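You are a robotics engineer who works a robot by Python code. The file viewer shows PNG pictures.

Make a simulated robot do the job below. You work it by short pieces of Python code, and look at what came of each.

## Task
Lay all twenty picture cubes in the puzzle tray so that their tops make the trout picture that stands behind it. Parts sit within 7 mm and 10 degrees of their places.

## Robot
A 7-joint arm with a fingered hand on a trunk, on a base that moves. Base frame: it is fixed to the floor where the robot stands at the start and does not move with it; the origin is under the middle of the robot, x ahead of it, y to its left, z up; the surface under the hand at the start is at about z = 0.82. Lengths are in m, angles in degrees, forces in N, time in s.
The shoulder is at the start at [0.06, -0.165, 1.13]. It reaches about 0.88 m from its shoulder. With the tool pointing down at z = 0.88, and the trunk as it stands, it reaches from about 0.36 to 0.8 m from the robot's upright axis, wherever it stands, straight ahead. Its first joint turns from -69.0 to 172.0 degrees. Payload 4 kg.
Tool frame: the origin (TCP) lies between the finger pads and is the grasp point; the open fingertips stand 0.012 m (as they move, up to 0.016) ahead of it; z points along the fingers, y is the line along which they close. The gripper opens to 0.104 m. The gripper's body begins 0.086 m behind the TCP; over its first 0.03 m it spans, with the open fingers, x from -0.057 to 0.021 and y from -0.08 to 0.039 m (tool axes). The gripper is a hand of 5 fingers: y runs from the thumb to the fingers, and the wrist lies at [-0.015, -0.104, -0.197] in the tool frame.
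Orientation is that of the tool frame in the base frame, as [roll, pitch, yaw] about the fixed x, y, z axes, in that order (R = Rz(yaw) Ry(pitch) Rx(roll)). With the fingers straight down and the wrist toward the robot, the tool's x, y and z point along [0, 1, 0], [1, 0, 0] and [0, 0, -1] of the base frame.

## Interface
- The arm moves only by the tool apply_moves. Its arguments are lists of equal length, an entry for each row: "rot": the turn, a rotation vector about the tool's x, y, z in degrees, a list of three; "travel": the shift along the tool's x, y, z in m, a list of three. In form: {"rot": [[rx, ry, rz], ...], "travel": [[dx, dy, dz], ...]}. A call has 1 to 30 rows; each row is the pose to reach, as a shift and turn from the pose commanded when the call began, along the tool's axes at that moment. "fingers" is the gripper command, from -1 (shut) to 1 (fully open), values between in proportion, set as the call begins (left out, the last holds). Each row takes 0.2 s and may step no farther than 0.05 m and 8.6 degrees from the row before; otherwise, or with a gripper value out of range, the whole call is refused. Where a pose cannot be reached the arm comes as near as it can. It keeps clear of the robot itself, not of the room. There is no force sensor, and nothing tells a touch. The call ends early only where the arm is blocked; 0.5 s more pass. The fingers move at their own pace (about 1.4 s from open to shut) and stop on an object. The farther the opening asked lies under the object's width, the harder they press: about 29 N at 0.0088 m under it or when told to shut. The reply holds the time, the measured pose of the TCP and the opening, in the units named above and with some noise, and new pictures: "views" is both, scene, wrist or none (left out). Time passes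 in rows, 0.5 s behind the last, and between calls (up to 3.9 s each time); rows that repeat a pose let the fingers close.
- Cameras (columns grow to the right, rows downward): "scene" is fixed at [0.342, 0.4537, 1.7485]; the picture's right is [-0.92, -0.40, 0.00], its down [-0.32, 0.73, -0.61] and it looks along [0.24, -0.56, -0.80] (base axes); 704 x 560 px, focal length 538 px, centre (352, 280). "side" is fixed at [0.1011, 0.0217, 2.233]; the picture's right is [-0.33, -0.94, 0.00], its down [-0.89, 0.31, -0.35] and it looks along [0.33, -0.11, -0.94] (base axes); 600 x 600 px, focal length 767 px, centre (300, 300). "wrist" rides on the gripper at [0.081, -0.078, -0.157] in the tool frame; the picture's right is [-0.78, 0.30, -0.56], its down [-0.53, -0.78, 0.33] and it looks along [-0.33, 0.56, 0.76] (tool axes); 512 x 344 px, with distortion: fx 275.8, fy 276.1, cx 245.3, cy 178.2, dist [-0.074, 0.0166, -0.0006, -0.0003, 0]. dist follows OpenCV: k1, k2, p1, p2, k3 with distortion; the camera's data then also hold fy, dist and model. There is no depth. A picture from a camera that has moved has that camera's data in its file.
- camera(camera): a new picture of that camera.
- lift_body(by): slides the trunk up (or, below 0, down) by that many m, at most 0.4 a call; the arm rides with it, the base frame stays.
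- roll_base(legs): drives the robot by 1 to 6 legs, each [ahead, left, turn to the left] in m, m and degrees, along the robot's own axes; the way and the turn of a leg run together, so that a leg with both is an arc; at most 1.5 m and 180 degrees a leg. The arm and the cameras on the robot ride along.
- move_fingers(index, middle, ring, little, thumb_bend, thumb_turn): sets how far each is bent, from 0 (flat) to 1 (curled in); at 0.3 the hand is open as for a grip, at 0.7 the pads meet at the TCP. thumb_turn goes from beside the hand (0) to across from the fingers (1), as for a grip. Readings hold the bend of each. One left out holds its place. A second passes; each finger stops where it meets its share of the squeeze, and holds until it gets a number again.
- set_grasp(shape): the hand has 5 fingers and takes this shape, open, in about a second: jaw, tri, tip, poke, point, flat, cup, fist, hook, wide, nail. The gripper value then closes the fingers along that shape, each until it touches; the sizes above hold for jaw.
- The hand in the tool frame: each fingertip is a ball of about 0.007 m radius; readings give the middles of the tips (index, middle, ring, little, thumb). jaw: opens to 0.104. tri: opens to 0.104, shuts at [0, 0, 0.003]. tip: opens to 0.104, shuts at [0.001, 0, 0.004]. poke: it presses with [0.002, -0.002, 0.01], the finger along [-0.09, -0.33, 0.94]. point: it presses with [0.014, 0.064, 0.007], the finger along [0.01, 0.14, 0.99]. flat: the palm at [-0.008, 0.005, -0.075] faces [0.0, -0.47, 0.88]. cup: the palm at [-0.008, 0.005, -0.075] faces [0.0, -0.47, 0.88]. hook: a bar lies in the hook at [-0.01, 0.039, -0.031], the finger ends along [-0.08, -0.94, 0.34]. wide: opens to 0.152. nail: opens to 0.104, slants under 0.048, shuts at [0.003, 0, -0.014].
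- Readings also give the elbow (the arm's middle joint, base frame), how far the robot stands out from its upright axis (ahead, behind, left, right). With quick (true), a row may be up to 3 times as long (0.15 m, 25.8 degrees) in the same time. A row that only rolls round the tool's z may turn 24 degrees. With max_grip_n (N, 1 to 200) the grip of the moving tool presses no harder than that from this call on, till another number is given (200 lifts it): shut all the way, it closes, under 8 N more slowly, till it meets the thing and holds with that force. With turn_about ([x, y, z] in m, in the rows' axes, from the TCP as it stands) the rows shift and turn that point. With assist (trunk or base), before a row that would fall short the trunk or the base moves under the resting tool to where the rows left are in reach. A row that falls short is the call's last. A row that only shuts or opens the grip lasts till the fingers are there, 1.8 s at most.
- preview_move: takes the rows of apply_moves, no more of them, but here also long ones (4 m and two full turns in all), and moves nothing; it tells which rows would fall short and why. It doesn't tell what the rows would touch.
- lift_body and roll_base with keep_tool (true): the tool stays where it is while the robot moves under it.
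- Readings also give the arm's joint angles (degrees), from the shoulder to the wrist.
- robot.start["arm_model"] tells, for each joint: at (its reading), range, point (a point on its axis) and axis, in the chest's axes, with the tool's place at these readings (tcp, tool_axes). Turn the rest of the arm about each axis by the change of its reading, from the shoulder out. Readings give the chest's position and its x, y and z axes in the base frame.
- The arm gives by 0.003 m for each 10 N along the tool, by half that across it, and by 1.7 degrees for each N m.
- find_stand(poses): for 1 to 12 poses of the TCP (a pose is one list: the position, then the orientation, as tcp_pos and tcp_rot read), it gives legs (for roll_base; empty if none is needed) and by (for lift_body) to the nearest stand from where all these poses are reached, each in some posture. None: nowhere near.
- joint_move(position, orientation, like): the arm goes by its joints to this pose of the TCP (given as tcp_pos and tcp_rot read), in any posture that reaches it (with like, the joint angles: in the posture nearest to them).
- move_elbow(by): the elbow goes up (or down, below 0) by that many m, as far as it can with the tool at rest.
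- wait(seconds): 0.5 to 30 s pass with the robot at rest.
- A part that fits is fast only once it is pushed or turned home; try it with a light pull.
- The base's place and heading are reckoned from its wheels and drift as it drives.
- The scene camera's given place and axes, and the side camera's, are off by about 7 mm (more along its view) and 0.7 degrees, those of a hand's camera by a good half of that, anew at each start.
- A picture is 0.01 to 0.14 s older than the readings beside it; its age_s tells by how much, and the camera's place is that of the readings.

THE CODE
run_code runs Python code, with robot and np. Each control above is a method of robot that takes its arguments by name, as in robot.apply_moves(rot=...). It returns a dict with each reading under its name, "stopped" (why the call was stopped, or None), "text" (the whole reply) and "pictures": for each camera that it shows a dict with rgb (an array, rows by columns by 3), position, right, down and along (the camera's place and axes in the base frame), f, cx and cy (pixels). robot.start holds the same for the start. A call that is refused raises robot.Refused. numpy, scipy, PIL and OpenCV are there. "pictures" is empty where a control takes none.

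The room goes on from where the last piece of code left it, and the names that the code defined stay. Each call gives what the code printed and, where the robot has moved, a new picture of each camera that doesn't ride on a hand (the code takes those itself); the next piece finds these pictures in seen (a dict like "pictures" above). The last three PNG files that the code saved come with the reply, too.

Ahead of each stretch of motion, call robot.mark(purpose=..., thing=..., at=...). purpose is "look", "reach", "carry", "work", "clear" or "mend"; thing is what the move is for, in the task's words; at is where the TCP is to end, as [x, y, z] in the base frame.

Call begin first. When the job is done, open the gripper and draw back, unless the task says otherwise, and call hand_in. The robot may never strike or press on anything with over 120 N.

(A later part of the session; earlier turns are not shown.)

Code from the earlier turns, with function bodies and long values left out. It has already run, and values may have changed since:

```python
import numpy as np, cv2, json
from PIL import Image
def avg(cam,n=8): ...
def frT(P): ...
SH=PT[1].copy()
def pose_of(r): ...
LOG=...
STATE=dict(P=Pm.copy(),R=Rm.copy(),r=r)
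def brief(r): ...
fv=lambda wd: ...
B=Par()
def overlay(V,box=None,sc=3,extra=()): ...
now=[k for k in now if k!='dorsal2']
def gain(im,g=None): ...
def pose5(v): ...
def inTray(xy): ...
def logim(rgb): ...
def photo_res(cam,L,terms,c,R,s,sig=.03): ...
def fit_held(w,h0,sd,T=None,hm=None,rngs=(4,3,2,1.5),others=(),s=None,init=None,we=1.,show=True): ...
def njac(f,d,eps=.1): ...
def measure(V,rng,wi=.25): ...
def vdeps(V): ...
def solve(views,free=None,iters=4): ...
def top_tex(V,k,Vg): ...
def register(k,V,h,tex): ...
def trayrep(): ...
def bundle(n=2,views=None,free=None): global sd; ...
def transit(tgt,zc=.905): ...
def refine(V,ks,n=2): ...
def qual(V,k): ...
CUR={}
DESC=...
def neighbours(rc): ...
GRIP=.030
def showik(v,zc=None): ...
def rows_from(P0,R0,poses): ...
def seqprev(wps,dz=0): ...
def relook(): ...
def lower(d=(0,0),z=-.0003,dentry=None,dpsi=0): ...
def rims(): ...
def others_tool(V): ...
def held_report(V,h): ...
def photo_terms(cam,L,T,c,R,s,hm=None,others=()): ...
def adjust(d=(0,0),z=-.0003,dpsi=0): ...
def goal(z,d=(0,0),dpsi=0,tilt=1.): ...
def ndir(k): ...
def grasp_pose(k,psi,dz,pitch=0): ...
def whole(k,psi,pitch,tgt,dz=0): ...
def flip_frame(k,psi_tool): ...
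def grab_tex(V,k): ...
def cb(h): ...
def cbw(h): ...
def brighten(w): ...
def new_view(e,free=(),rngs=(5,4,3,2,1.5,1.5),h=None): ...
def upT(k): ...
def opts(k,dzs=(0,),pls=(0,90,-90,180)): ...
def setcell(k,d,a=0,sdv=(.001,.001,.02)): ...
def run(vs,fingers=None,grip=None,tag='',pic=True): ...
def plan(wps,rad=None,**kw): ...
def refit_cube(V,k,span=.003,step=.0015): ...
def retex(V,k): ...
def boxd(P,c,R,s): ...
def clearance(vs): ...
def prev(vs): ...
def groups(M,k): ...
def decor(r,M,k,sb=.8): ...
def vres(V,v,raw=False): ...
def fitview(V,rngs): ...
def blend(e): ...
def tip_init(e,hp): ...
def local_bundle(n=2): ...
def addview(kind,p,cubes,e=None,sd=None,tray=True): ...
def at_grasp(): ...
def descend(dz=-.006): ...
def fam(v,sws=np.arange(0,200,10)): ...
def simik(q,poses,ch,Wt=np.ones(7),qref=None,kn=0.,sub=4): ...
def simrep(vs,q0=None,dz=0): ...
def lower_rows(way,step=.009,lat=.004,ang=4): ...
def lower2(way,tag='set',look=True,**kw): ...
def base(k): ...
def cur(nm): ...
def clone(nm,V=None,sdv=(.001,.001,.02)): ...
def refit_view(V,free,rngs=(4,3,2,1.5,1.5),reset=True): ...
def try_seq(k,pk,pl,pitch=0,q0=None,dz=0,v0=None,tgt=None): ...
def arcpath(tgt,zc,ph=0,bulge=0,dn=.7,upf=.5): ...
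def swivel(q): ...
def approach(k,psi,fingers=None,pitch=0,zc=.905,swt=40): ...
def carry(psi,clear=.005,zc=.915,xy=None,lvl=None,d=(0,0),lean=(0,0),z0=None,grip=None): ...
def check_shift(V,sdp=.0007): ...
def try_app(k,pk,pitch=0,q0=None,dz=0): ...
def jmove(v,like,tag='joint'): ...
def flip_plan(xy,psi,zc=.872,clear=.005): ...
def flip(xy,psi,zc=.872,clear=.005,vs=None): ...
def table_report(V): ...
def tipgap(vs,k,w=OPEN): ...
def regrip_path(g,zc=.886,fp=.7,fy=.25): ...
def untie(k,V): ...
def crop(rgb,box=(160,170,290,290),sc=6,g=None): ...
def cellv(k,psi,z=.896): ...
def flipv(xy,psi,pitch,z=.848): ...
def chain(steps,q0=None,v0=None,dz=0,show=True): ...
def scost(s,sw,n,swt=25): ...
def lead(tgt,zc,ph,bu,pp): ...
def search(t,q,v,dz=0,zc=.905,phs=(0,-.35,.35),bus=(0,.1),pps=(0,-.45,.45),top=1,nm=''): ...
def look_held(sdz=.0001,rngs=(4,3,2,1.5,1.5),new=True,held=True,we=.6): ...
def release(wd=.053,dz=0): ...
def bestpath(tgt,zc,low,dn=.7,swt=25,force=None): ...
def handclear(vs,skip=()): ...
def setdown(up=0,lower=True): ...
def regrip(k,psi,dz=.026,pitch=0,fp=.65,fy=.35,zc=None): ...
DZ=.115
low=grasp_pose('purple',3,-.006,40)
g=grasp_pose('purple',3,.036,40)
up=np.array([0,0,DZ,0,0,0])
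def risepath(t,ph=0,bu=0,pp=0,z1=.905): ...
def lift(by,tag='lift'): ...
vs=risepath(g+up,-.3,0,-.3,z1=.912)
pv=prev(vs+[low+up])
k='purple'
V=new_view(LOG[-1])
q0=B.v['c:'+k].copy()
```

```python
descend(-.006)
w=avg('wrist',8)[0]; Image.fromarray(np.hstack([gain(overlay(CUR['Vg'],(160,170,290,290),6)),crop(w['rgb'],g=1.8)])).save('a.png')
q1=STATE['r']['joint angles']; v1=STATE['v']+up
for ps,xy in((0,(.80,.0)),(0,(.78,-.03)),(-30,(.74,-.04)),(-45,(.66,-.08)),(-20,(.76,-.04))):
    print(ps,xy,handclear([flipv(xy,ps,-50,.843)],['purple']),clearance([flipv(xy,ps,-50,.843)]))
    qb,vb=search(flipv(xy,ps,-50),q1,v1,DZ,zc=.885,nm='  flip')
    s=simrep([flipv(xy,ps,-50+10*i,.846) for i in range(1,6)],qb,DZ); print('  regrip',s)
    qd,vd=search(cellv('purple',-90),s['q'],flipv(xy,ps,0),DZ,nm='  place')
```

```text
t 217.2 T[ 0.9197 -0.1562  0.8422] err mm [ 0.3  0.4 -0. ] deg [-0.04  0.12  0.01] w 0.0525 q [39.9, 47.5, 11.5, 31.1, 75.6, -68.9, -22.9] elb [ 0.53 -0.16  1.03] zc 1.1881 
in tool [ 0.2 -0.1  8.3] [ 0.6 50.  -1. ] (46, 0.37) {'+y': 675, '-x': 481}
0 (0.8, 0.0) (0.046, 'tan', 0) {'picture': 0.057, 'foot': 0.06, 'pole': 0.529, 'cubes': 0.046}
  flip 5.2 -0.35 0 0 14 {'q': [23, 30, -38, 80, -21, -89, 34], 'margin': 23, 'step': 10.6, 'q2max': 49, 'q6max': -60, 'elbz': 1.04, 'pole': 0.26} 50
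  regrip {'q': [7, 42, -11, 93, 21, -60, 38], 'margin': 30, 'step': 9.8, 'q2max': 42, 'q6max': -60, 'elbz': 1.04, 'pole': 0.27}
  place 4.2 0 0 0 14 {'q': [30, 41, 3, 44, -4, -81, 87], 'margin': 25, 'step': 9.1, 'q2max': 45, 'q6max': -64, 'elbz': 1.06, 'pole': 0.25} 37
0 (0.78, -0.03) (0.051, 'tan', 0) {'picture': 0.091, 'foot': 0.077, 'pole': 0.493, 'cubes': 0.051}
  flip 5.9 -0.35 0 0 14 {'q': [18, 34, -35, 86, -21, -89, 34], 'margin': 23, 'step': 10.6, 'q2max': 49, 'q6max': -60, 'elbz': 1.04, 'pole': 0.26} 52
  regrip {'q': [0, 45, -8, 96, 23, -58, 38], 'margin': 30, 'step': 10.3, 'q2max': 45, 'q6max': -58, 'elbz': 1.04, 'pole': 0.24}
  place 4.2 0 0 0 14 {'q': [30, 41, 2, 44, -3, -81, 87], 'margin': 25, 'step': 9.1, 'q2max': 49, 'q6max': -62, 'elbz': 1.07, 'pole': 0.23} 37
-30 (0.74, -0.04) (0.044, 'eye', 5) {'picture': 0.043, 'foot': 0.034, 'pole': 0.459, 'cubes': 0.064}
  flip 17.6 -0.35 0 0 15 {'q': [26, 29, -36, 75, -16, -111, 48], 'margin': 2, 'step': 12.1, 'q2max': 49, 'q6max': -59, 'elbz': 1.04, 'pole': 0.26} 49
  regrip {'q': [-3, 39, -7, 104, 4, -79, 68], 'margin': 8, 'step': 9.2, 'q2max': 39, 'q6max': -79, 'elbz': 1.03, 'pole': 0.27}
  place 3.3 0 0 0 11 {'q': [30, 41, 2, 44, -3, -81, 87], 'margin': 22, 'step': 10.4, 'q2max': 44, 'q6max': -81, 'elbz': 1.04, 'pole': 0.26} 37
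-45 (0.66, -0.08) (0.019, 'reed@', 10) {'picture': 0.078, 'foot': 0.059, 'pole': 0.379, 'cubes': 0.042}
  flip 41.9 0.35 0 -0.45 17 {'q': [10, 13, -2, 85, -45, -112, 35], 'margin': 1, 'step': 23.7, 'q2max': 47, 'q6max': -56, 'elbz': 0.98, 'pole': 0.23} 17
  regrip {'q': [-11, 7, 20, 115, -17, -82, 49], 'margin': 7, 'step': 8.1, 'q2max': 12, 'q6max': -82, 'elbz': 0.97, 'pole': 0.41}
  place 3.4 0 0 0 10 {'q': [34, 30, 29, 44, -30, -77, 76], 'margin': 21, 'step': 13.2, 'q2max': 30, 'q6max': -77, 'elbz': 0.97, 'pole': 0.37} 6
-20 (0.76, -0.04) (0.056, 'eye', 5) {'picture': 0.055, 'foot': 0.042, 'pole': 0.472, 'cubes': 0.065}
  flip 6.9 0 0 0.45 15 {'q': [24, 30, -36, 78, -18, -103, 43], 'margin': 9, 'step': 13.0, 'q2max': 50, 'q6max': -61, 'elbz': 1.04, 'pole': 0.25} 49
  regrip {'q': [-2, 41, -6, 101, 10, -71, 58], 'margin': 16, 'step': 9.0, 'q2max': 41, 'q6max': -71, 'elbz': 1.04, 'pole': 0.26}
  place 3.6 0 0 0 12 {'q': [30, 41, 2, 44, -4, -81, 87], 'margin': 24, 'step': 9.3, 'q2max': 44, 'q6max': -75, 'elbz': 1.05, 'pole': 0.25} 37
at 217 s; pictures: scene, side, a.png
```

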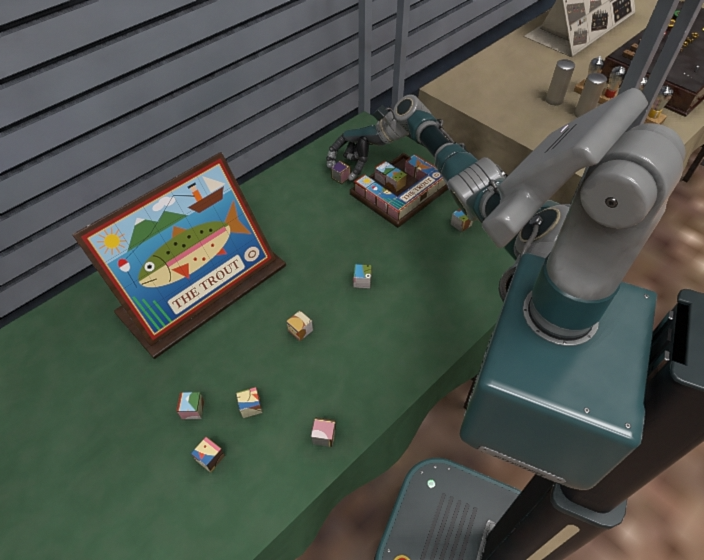

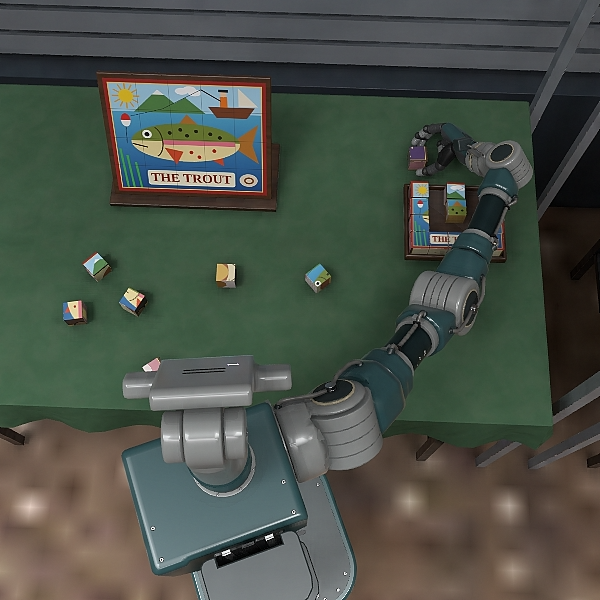

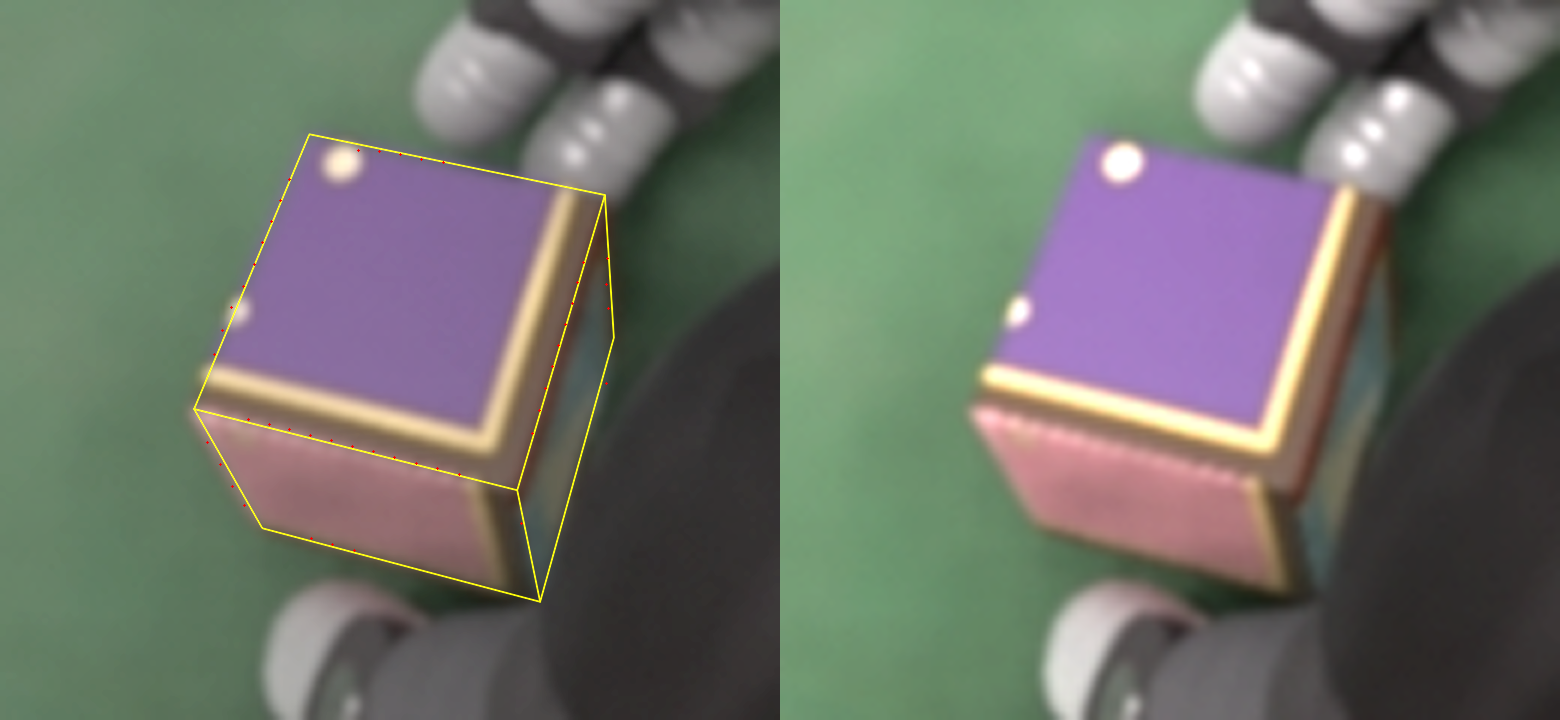

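```python
xy=frT(np.array([.77,-.035])); ps=-10; k='purple'
h,vs0,low=flip_plan(xy,ps,clear=.002); tgt=vs0[-1]; print(tgt)
robot.mark(purpose='carry',thing='picture cube '+DESC[k]+', turned trout side up',at=[round(float(x),4) for x in low[:3]])
r=run([STATE['v'].copy()],fingers=fv(GRIP),tag='grip purple',pic=False); assert .028<r['gripper_width']<.038
lift(DZ); now.remove(k)
vs=bestpath(tgt,.885,low,swt=35); hc=handclear(vs+[low]); print(hc); assert hc[0]>.02
r=run(vs,tag='flipped purple'); CUR.update(psi=ps,h=h,hp=h.copy(),V=None); V=look_held(); table_report(V)
```

```text
[  0.70657446  -0.30930204   0.84430929 -11.74845772 -49.94814012
  -1.41654923]
t 218.7 T[ 0.9197 -0.1563  0.8423] err mm [0.3 0.3 0.1] deg [-0.04  0.12  0.01] w 0.0336 q [39.8, 47.5, 11.5, 31.2, 75.6, -68.8, -22.8] elb [ 0.53 -0.16  1.02] zc 1.1881 
t 220.6 T[ 0.9203 -0.1551  0.9558] err mm [ 0.9  1.5 -1.4] deg [-0.04  0.12  0.01] w 0.0331 q [40.0, 47.7, 10.9, 31.1, 76.0, -68.9, -22.6] elb [ 0.53 -0.16  1.14] zc 1.3001 
path (-0.35, 0, 0) 13 rows {'q': [22, 31, -37, 81, -20, -98, 40], 'margin': 15, 'step': 11.3, 'q2max': 50, 'q6max': -59, 'elbz': 1.03, 'pole': 0.25} swivel 50 every row is in reach
(0.056, 'eye', 5)
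t 224.4 T[ 0.7722 -0.0278  0.8442] err mm [ 1.5  1.  -0.1] deg [ 0.28 -0.15 -0.03] w 0.0338 q [22.8, 31.6, -38.1, 81.5, -19.6, -98.5, 39.9] elb [ 0.47 -0.09  1.03] zc 1.3008 
held mm [-0.01  0.01  8.31] deg [ 0.25 49.78  0.18] bottom [13.52 -0.04 19.75] sd [0.11 0.14 0.1 ] [0.2  0.26 0.29] n 47 res 0.68 0.3
  tips [[8.7, 23.1, 4.0], [-8.9, 23.0, 4.7], [1.6, -24.8, 3.5]] mid -0.88 prior [ 0.2 -1.1  8.3]
  -> bottom off cell [-63.23 264.86] height -4.5 yaw -11.22 lean [-0.5  0.3] view [-0.9 -0.2 -0.1  0.1 -1.3  0.6]
  table: bottom [ 0.7704 -0.0332  0.8206] height 1.6 yaw -11.1 lean [-0.5  0.3]
at 224 s; pictures: scene, side, a.png
```

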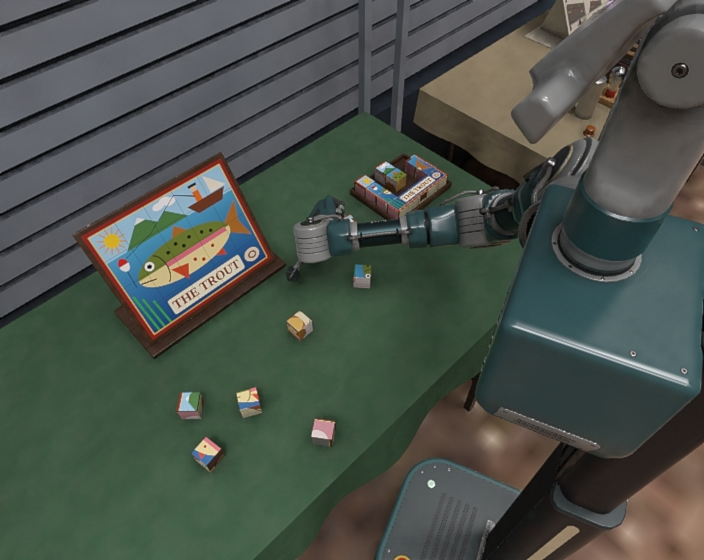

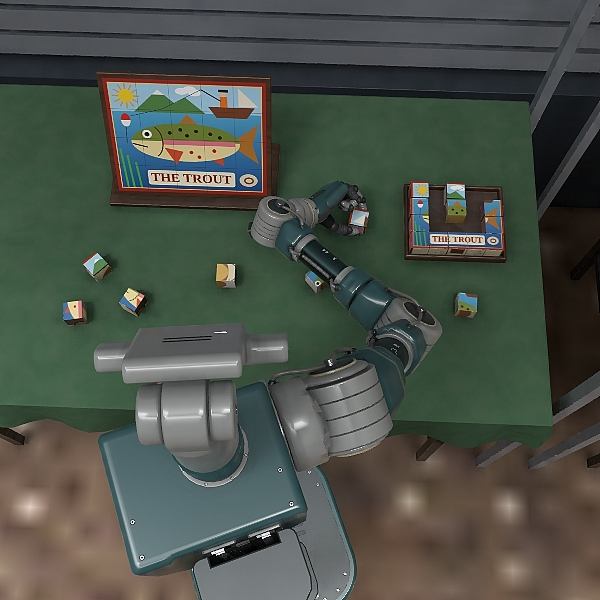

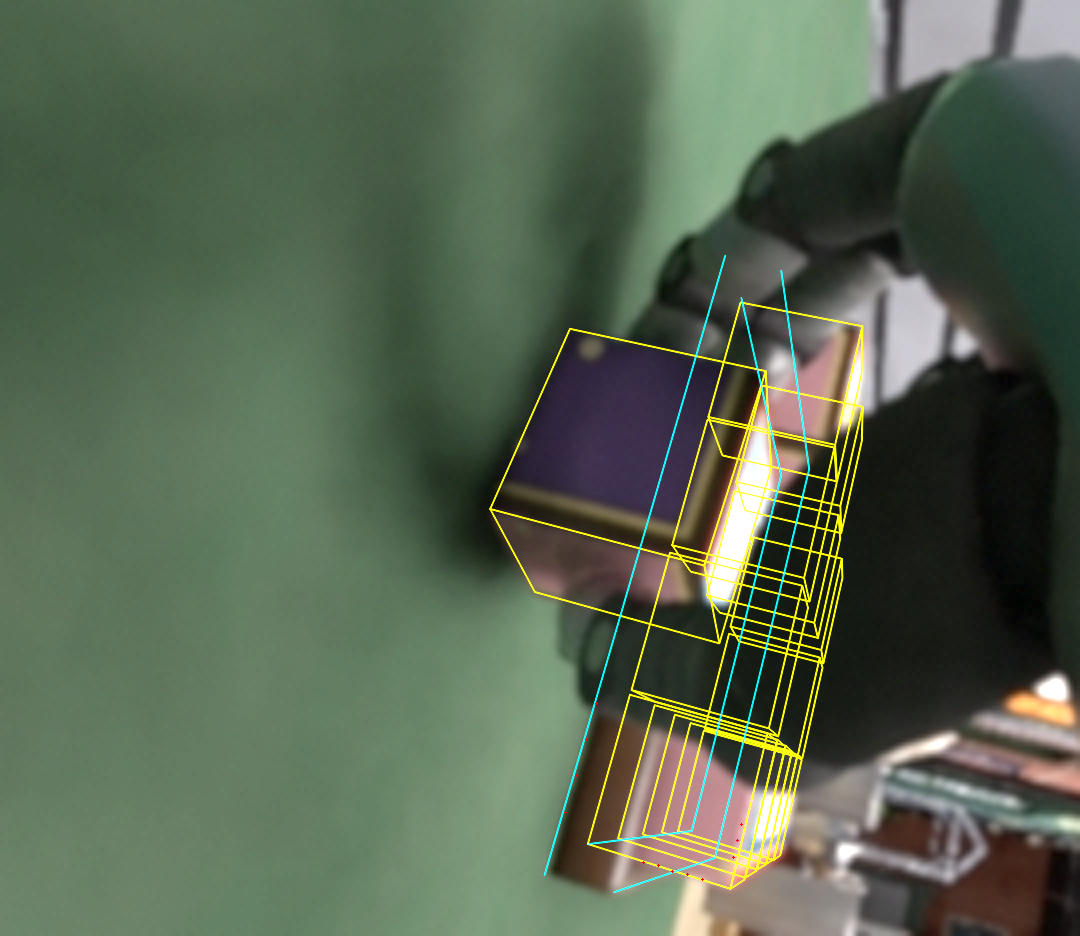

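```python
k2=setdown(up=90,lower=False)
def untilt(k,dz=-.006):
    g=grasp_pose(k,STATE['v'][3],dz); vs=plan([g]); pv=prev(vs); tg=tipgap(vs,k); hc=handclear(vs,[k]); print(pv,len(vs),simrep(vs),'tips',min(tg),hc); assert pv.startswith('every') and min(tg)>5 and hc[0]>.01
    robot.mark(purpose='reach',thing='picture cube '+DESC[base(k)],at=[round(float(x),4) for x in g[:3]])
    run(vs,tag='at '+k); now.remove(k); V=new_view(LOG[-1]); now.append(k); V['cubes'].append(k); refit_cube(V,k,.003,.0015); refine(V,[k]); CUR.clear(); CUR.update(k=k,Vh=V,Vg=V,pitch=0)
    CUR['h0'],CUR['TX']=grab_tex(V,k); CUR['top']=top_tex(V,k,V); print('in tool',(CUR['h0'][:3]*1000).round(1),np.degrees(CUR['h0'][3:]).round(1),qual(V,k),'up',round(upT(k),1),'view',(B.v[f"v{V['i']}"]*1000).round(1))
    Image.fromarray(gain(overlay(V,(110,130,330,310),5))).save('a.png'); return V
V=untilt(k2)
```

```text
t 225.1 T[ 0.7705 -0.0274  0.8429] err mm [-0.3  1.4  0.4] deg [ 0.1  -0.05 -0.1 ] w 0.0347 q [22.7, 31.6, -38.1, 81.3, -19.7, -98.3, 40.0] elb [ 0.47 -0.09  1.03] zc 1.3008 
held mm [0.05 0.16 9.02] deg [ 0.64 49.91 -0.94] bottom [13.61 -0.13 20.43] sd [0.14 0.19 0.34] [0.2  0.31 0.29] n 47 res 0.21 0.27
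  tips [[8.7, 25.1, 3.8], [-9.3, 25.1, 4.0], [1.0, -26.9, 3.4]] mid -0.9 prior [ 0.2 -1.1  8.3]
  -> bottom off cell [-63.9  263.51] height -5.4 yaw -10.3 lean [0.2 0.1] view [-0.1 -0.2  0.1  0.4 -0.1  0. ]
  table: bottom [ 0.7698 -0.0346  0.8197] height 0.6 yaw -10.2 lean [0.2 0.1]
purple2 [ 0.7698 -0.0346] 79.8
clearance {'picture': 0.079, 'foot': 0.065, 'pole': 0.391, 'cubes': 0.025}
every row is in reach 8 {'q': [-1, 44, -8, 100, 16, -65, 51], 'margin': 19, 'step': 5.7, 'q2max': 44, 'q6max': -65, 'elbz': 1.04, 'pole': 0.25} tips -0.2 (0.052, 'mouth@', 6)
Traceback (most recent call last):
  File "code125", line 8, in <module>
    V=untilt(k2)
  File "code125", line 3, in untilt
    g=grasp_pose(k,STATE['v'][3],dz); vs=plan([g]); pv=prev(vs); tg=tipgap(vs,k); hc=handclear(vs,[k]); print(pv,len(vs),simrep(vs),'tips',min(tg),hc); assert pv.startswith('every') and min(tg)>5 and hc[0]>.01
                                                                                                                                                               ^^^^^^^^^^^^^^^^^^^^^^^^^^^^^^^^^^^^^^^^^^^^^^^^^^
AssertionError
at 226 s; pictures: scene, side, a.png
```

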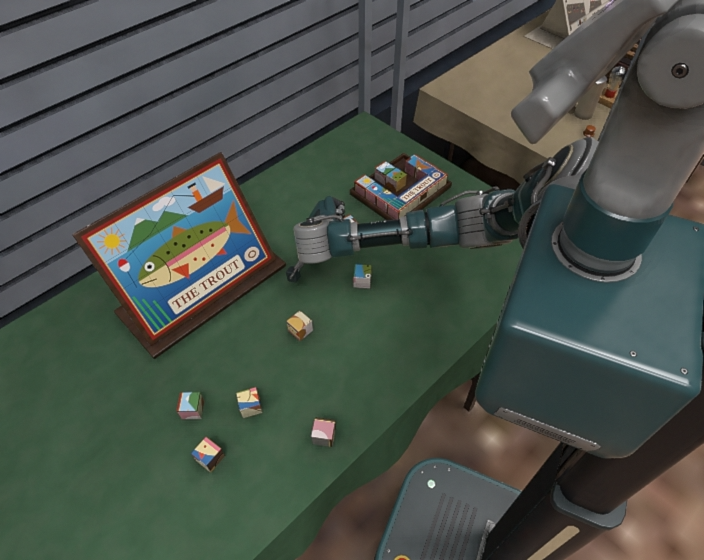

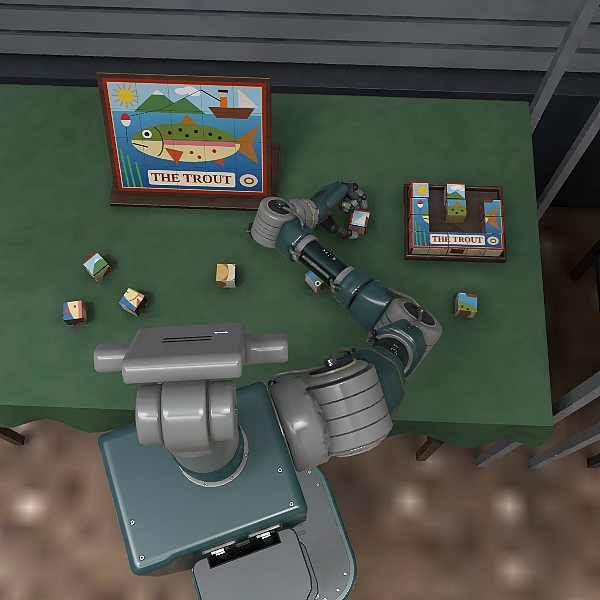

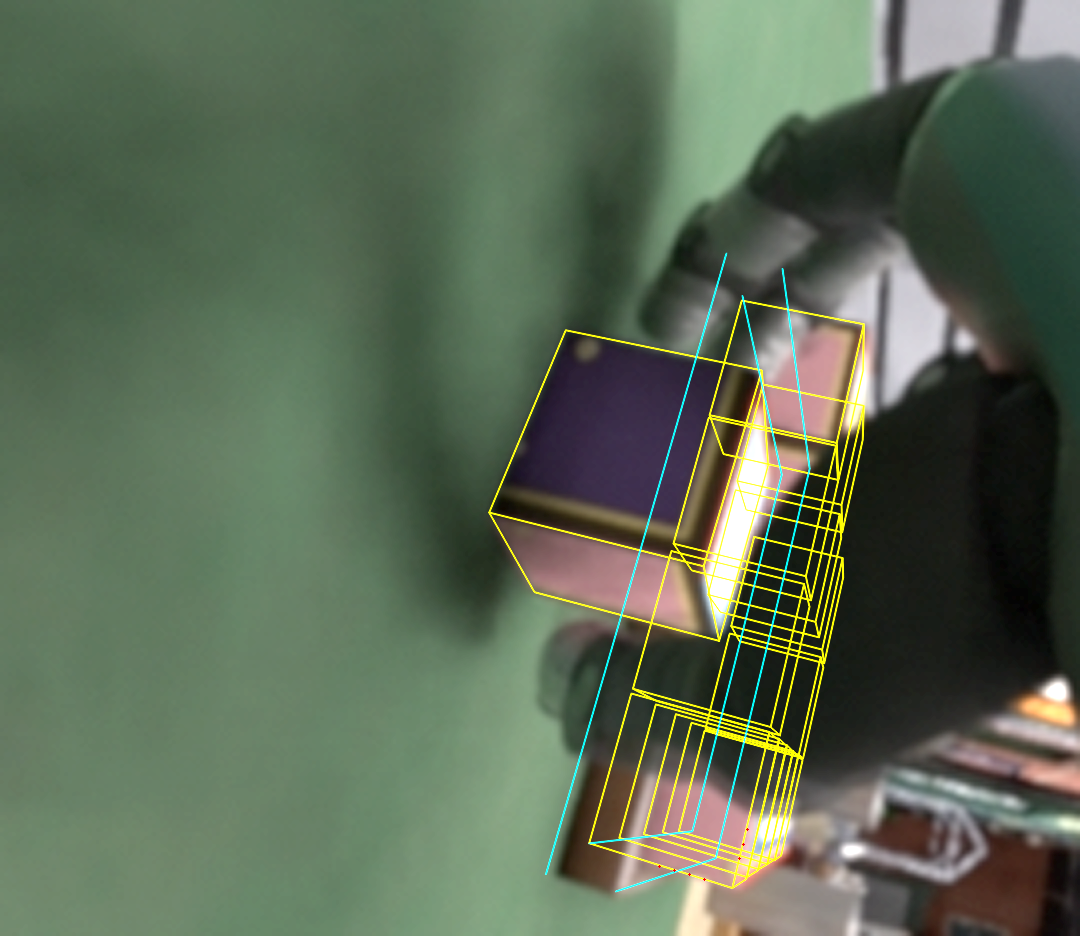

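```python
r=robot.camera(camera='wrist'); print(r.keys()); print(r.get('gripper_width'),r.get('fingertips'))
def fresh():
    r=robot.camera(camera='wrist')
    for k_ in('gripper_width','fingertips','bend'):
        if k_ in r: STATE['r'][k_]=r[k_]
    return r
fresh()
if 'fingertips' not in r:
    STATE['r']['fingertips']=[L_ for L_ in LOG if L_['tag']=='open pinkA'][0]['r']['fingertips']
V=untilt(k2)
```

```text
dict_keys(['stopped', 'text', 'taken', 'pictures'])
None None
clearance {'picture': 0.079, 'foot': 0.065, 'pole': 0.391, 'cubes': 0.025}
every row is in reach 8 {'q': [-1, 44, -8, 100, 16, -65, 51], 'margin': 19, 'step': 5.7, 'q2max': 44, 'q6max': -65, 'elbz': 1.04, 'pole': 0.25} tips 9.3 (0.052, 'mouth@', 6)
t 227.6 T[ 0.769  -0.0331  0.8488] err mm [-0.4  1.5  0.3] deg [ 0.1  -0.2  -0.16] w 0.0564 q [-0.3, 43.9, -8.1, 100.4, 15.3, -66.5, 50.8] elb [ 0.39 -0.2   1.05] zc 1.3009 
purple2 moved [-0.2  3.3] 0.2 score 43.1
in tool [ 1.9  0.3 11.7] [-0.1  0.1 -1.1] (61, 0.13) up 80.1 view [-0.1  0.   0.1  0.2  0.   0.1]
at 228 s; pictures: scene, side, a.png
```

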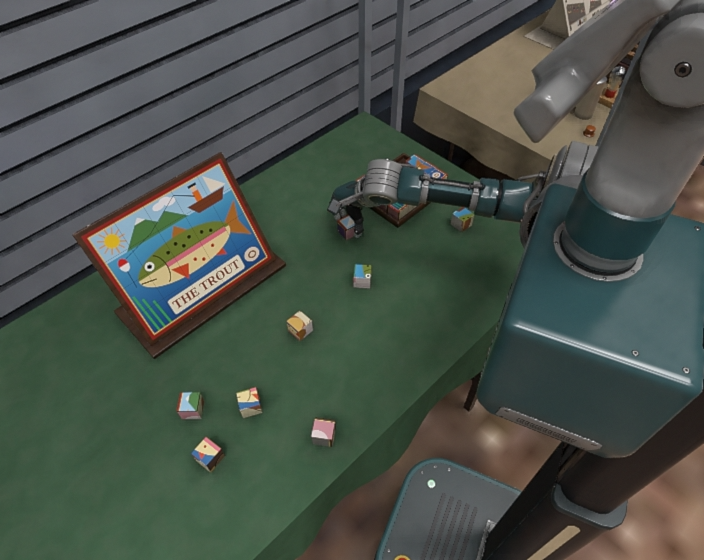

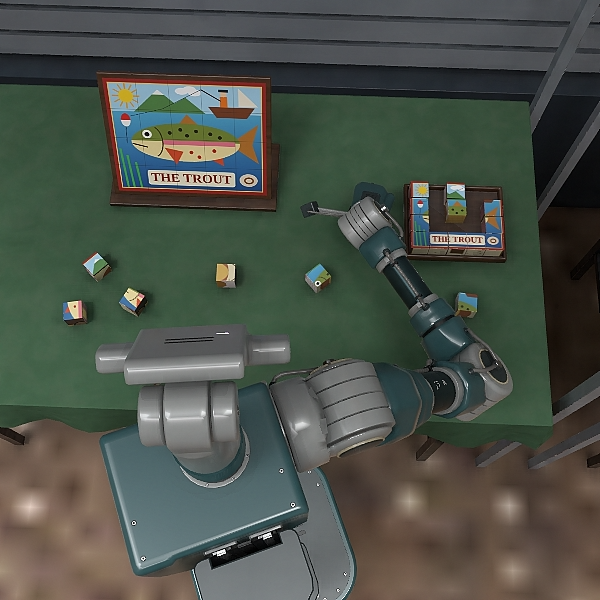

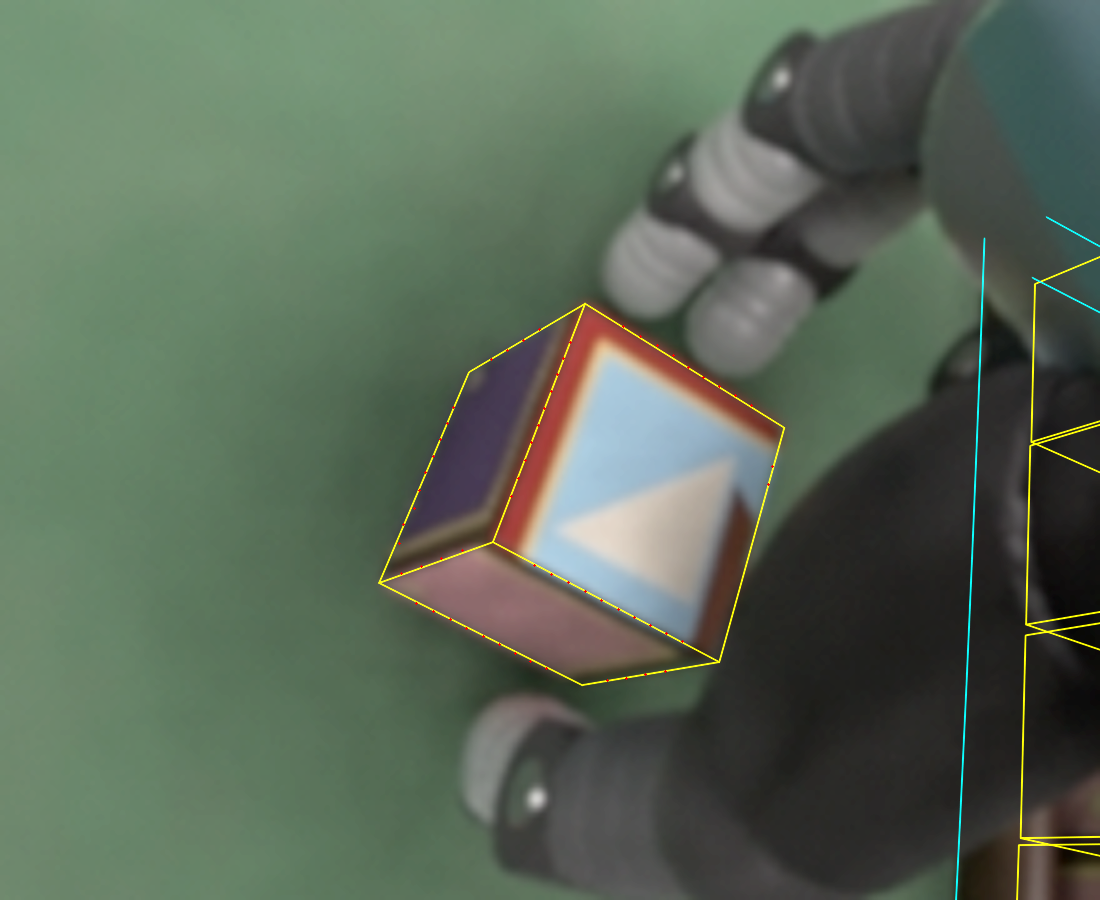

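```python
V=carry(-90,d=(0.8,1.0),zc=.91); local_bundle(1); V=look_held(new=False); Image.fromarray(gain(overlay(V,sc=2))).save('b.png')
```

```text
clearance {'picture': 0.158, 'foot': 0.143, 'pole': 0.361, 'cubes': 0.034}
path (0, 0, 0) 12 rows {'q': [30, 42, 1, 46, -2, -83, 88], 'margin': 23, 'step': 9.1, 'q2max': 47, 'q6max': -69, 'elbz': 1.06, 'pole': 0.24} swivel 39 every row is in reach
t 231.4 T[ 0.8339 -0.2981  0.8927] err mm [ 0.2 -0.7 -1.1] deg [ 0.3  -0.4   0.24] w 0.0315 q [28.7, 43.4, 3.6, 54.4, -2.0, -90.0, 85.1] elb [ 0.5  -0.15  1.09] zc 1.3007 
held mm [ 1.82 -0.83 12.49] deg [ 0.5  -1.21 -0.16] bottom [ 1.44 -0.98 30.2 ] sd [0.15 0.15 0.24] [0.25 0.17 0.11] n 44 res 0.63 0.74
  tips [[8.7, 21.4, 4.3], [-7.7, 23.0, 3.9], [0.0, -25.4, 3.3]] mid -1.6 prior [ 1.9 -1.8 11.7]
  -> bottom off cell [2.08 1.48] height 38.0 yaw -0.69 lean [ 1.4 -0.8] view [-0.9 -1.  -0.4  1.3 -0.9 -0.5]
 -0.7 +0.3 -0.2d|       .        | +1.3 -0.0 -1.9d|       .        |       .        
 -0.1 +0.8 -0.0d|       .        | -0.0 -0.5 +0.3d|       .        | +0.2 +1.0 -1.3d
 -0.6 +0.7 +0.3d|       .        |       .        |       .        | -0.5 +0.3 +0.4d
 -0.4 +1.0 +0.1d| +0.1 +1.3 -0.0d| +0.3 +0.5 -0.2d| +0.3 +1.2 +0.1d| +0.2 +1.4 +0.4d
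held mm [ 1.84 -0.85 12.46] deg [ 0.48 -1.19 -0.16] bottom [ 1.47 -0.99 30.17] sd [0.15 0.15 0.24] [0.25 0.17 0.11] n 44 res 0.61 0.74
  tips [[8.7, 21.4, 4.3], [-7.7, 23.0, 3.9], [0.0, -25.4, 3.3]] mid -1.6 prior [ 1.9 -1.8 11.7]
  -> bottom off cell [2.42 1.14] height 38.5 yaw -0.87 lean [ 1.4 -0.7] view [-1.  -1.7 -0.7  0.2  0.8  2.2]
at 231 s; pictures: scene, side, a.png, b.png
```

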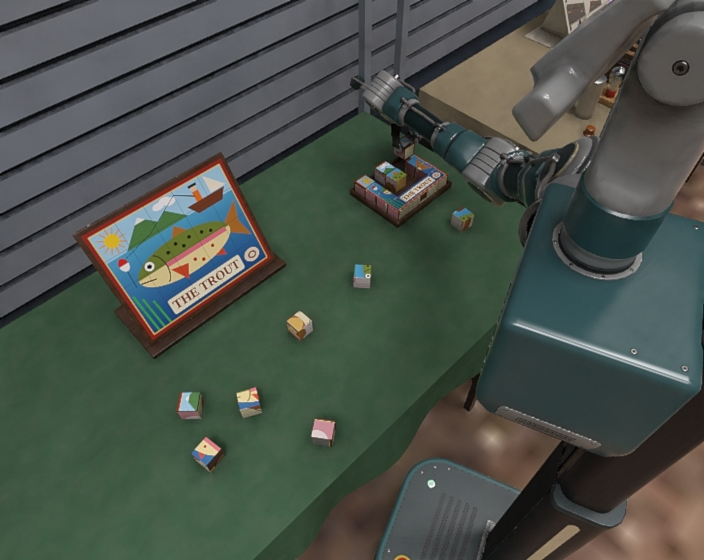

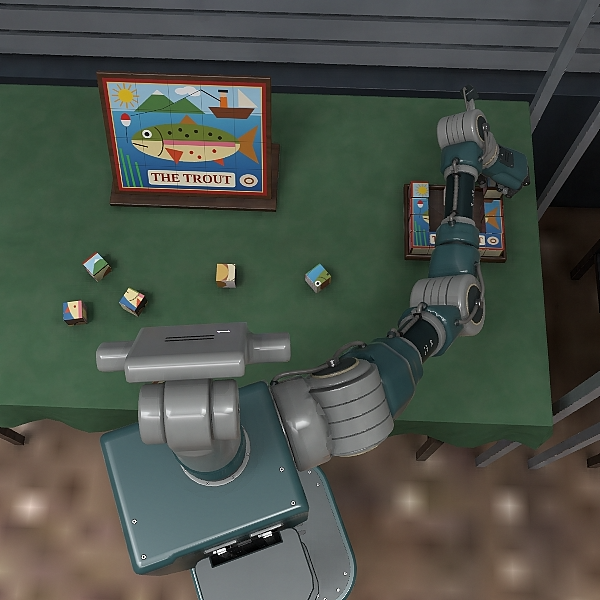

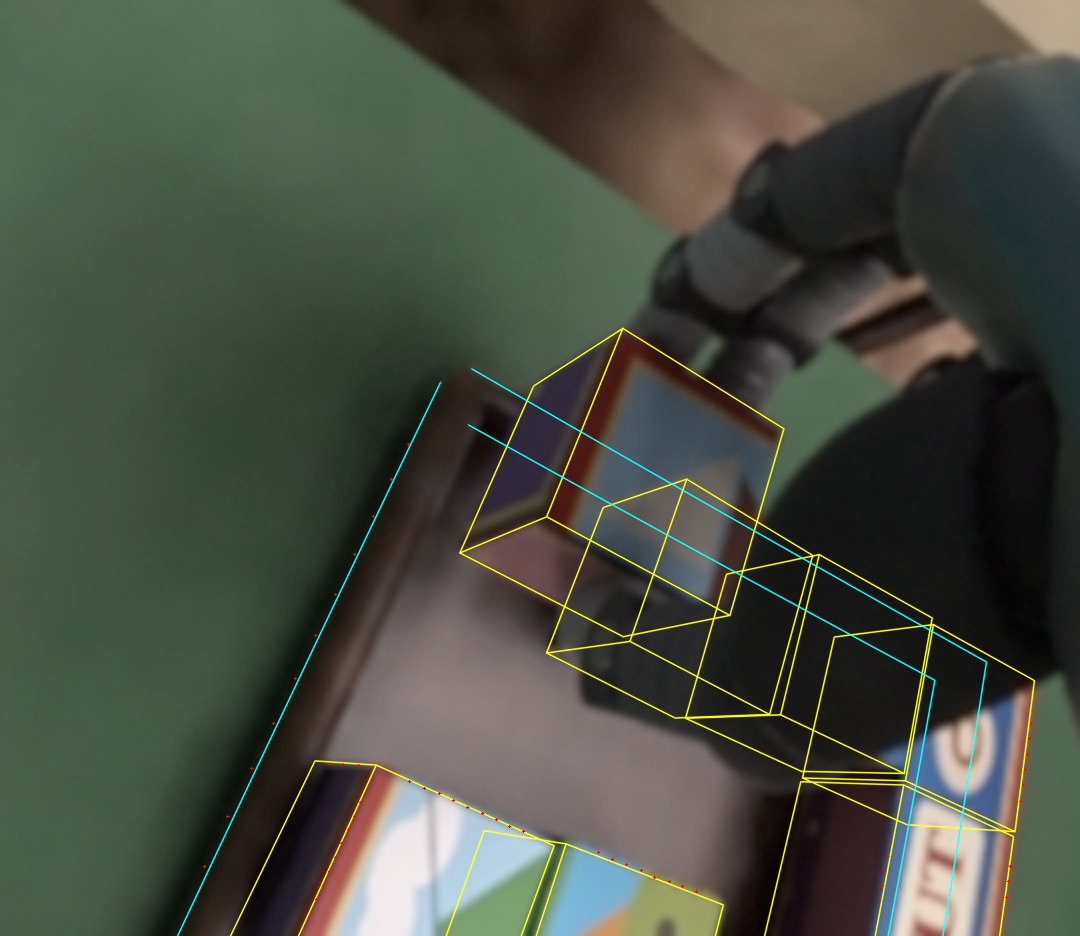

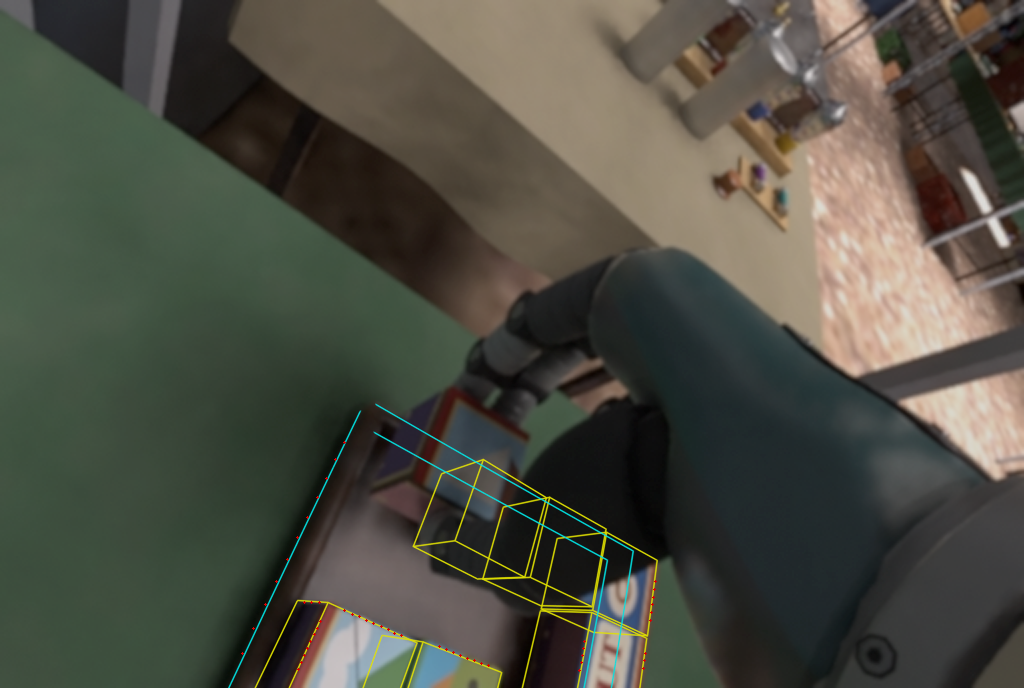

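```python
V=lower2([(31,1.5,1.2),(22,0,1.2),(14,-.5,1.4),(8,-.5,1.2),(2,.1,.2),(-.5,.1,0)],look=False,step=.007); V=look_held(sdz=.0002,rngs=(3,2,1.5)); check_shift(V)
```

```text
9 rows {'q': [26, 42, 3, 51, -3, -83, 88], 'margin': 27, 'step': 1.7, 'q2max': 43, 'q6max': -83, 'elbz': 1.08, 'pole': 0.3}
t 234.2 T[ 0.8304 -0.2986  0.8548] err mm [-0.2 -0.4  0. ] deg [ 0.18 -0.14  0.01] w 0.0314 q [25.8, 41.7, 3.9, 52.4, -3.0, -83.9, 87.8] elb [ 0.49 -0.15  1.08] zc 1.3007 
held mm [ 1.64 -0.89 12.3 ] deg [ 0.51 -2.42 -0.05] bottom [ 0.89 -1.04 30.  ] sd [0.16 0.14 0.23] [0.24 0.19 0.1 ] n 34 res 0.4 0.65
  tips [[8.7, 21.4, 4.3], [-7.7, 23.0, 3.9], [0.0, -25.4, 3.3]] mid -1.6 prior [ 1.9 -1.8 11.7]
  -> bottom off cell [-1.02 -0.09] height -0.1 yaw 0.12 lean [1.1 0.1] view [-1.5 -1.4 -0.  -0.2  1.7  1.9]
shifts {'dorsal@': [-0.0, -0.2, -0.1], 'OUT@': [0.4, 0.0, 0.1], 'cloud@': [-1.1, 0.5, 0.8]} view [-0.8 -0.7 -0.1  0.4 -0.2  0.7]
at 234 s; pictures: scene, side, a.png
```

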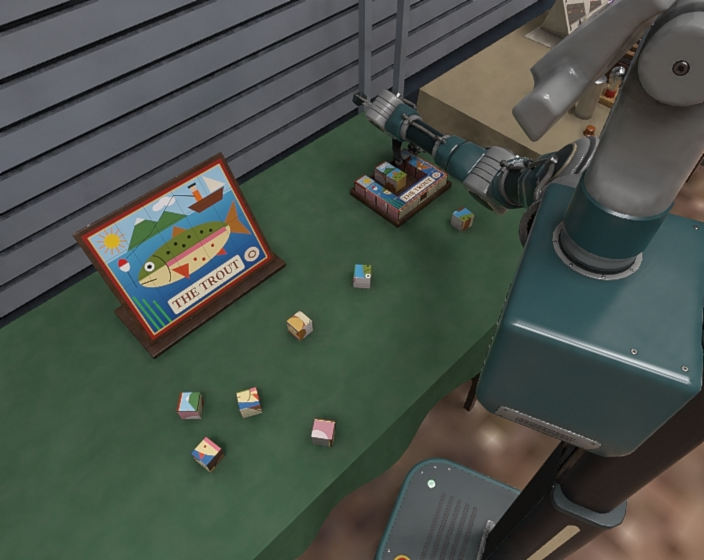

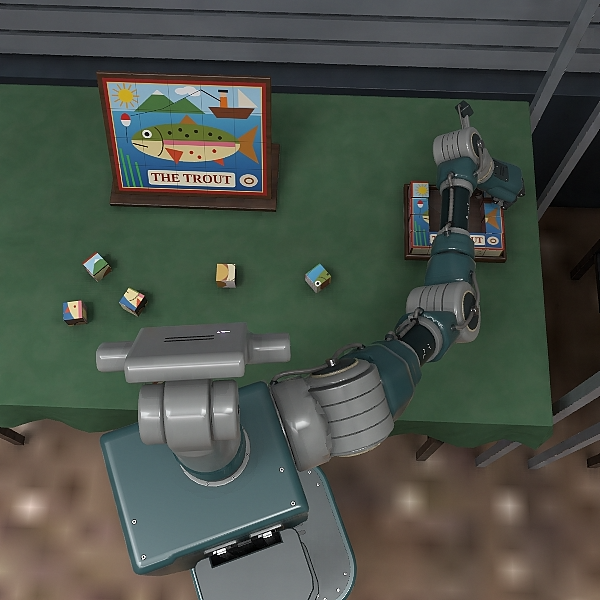

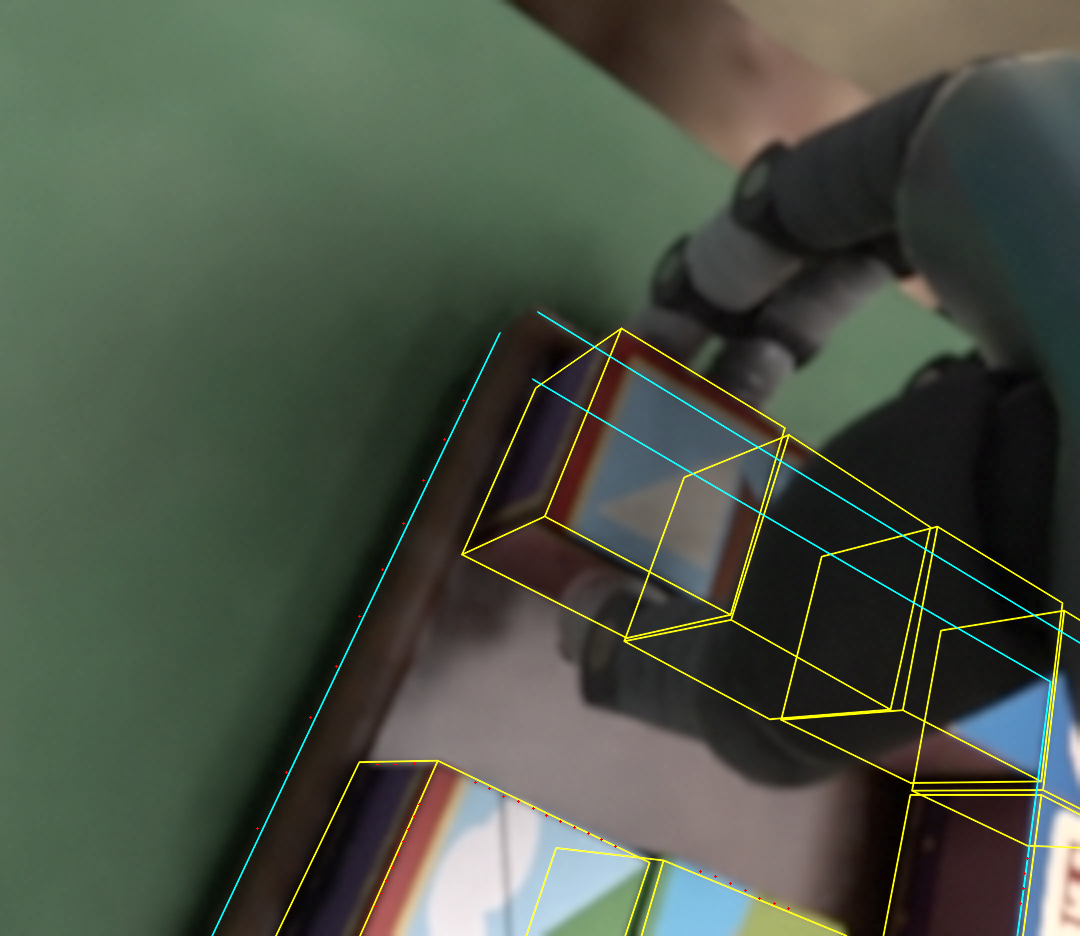

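```python
V=release(.052); Vp=V
low=grasp_pose('tan',2,-.006,-45); print(handclear([low],['tan']),clearance([low]))
g=grasp_pose('tan',2,.036,-45)
search(g,STATE['r']['joint angles'],STATE['v'],top=3)
low=grasp_pose('tan',2,-.006,-40); print(handclear([low],['tan']),clearance([low]))
```

```text
t 235.9 T[ 0.8302 -0.2985  0.8545] err mm [-0.4 -0.3 -0.3] deg [ 0.18 -0.24  0.  ] w 0.0511 q [25.8, 41.7, 3.9, 52.4, -3.0, -83.9, 87.8] elb [ 0.49 -0.15  1.08] zc 1.3007 
held mm [ 2.35 -1.3  11.37] deg [-0.04 -1.85 -0.47] bottom [ 1.78 -1.29 29.08] sd [0.15 0.14 0.23] [0.22 0.18 0.1 ] n 36 res 0.43 0.46
  tips [[9.0, 33.3, 6.2], [-7.7, 33.2, 4.0], [0.2, -33.7, 3.8]] mid -0.23 prior [ 1.9 -1.8 11.7]
  -> bottom off cell [-0.99  0.76] height 0.8 yaw 0.53 lean [0.6 0.6] view [-0.9 -0.8 -0.2 -0.7  1.   1.9]
 -0.7 +0.3 -0.2d|       .        | +1.3 -0.0 -1.9d|       .        | -1.0 +0.6 +0.6d
 -0.1 +0.8 -0.0d|       .        | -0.0 -0.5 +0.3d|       .        | +0.2 +1.0 -1.3d
 -0.6 +0.7 +0.3d|       .        |       .        |       .        | -0.5 +0.3 +0.4d
 -0.4 +1.0 +0.1d| +0.1 +1.3 -0.0d| +0.3 +0.5 -0.2d| +0.3 +1.2 +0.1d| +0.2 +1.4 +0.4d
(0.02, 'gill', 0) {'picture': 0.111, 'foot': 0.096, 'pole': 0.656, 'cubes': 0.02}
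 22.1 0 0.1 0 17 {'q': [19, 1, -45, 83, -42, -108, 37], 'margin': 0, 'step': 11.6, 'q2max': 43, 'q6max': -86, 'elbz': 0.98, 'pole': 0.3} 18
 23.8 -0.35 0.1 0 19 {'q': [19, 1, -45, 83, -42, -108, 37], 'margin': 0, 'step': 11.0, 'q2max': 44, 'q6max': -87, 'elbz': 0.98, 'pole': 0.3} 18
 24.6 0 0.1 0.45 17 {'q': [18, 0, -44, 83, -43, -108, 37], 'margin': 0, 'step': 13.8, 'q2max': 43, 'q6max': -87, 'elbz': 0.98, 'pole': 0.3} 16
(0.035, 'gill', 0) {'picture': 0.112, 'foot': 0.097, 'pole': 0.656, 'cubes': 0.026}
at 236 s; pictures: scene, side, a.png
```

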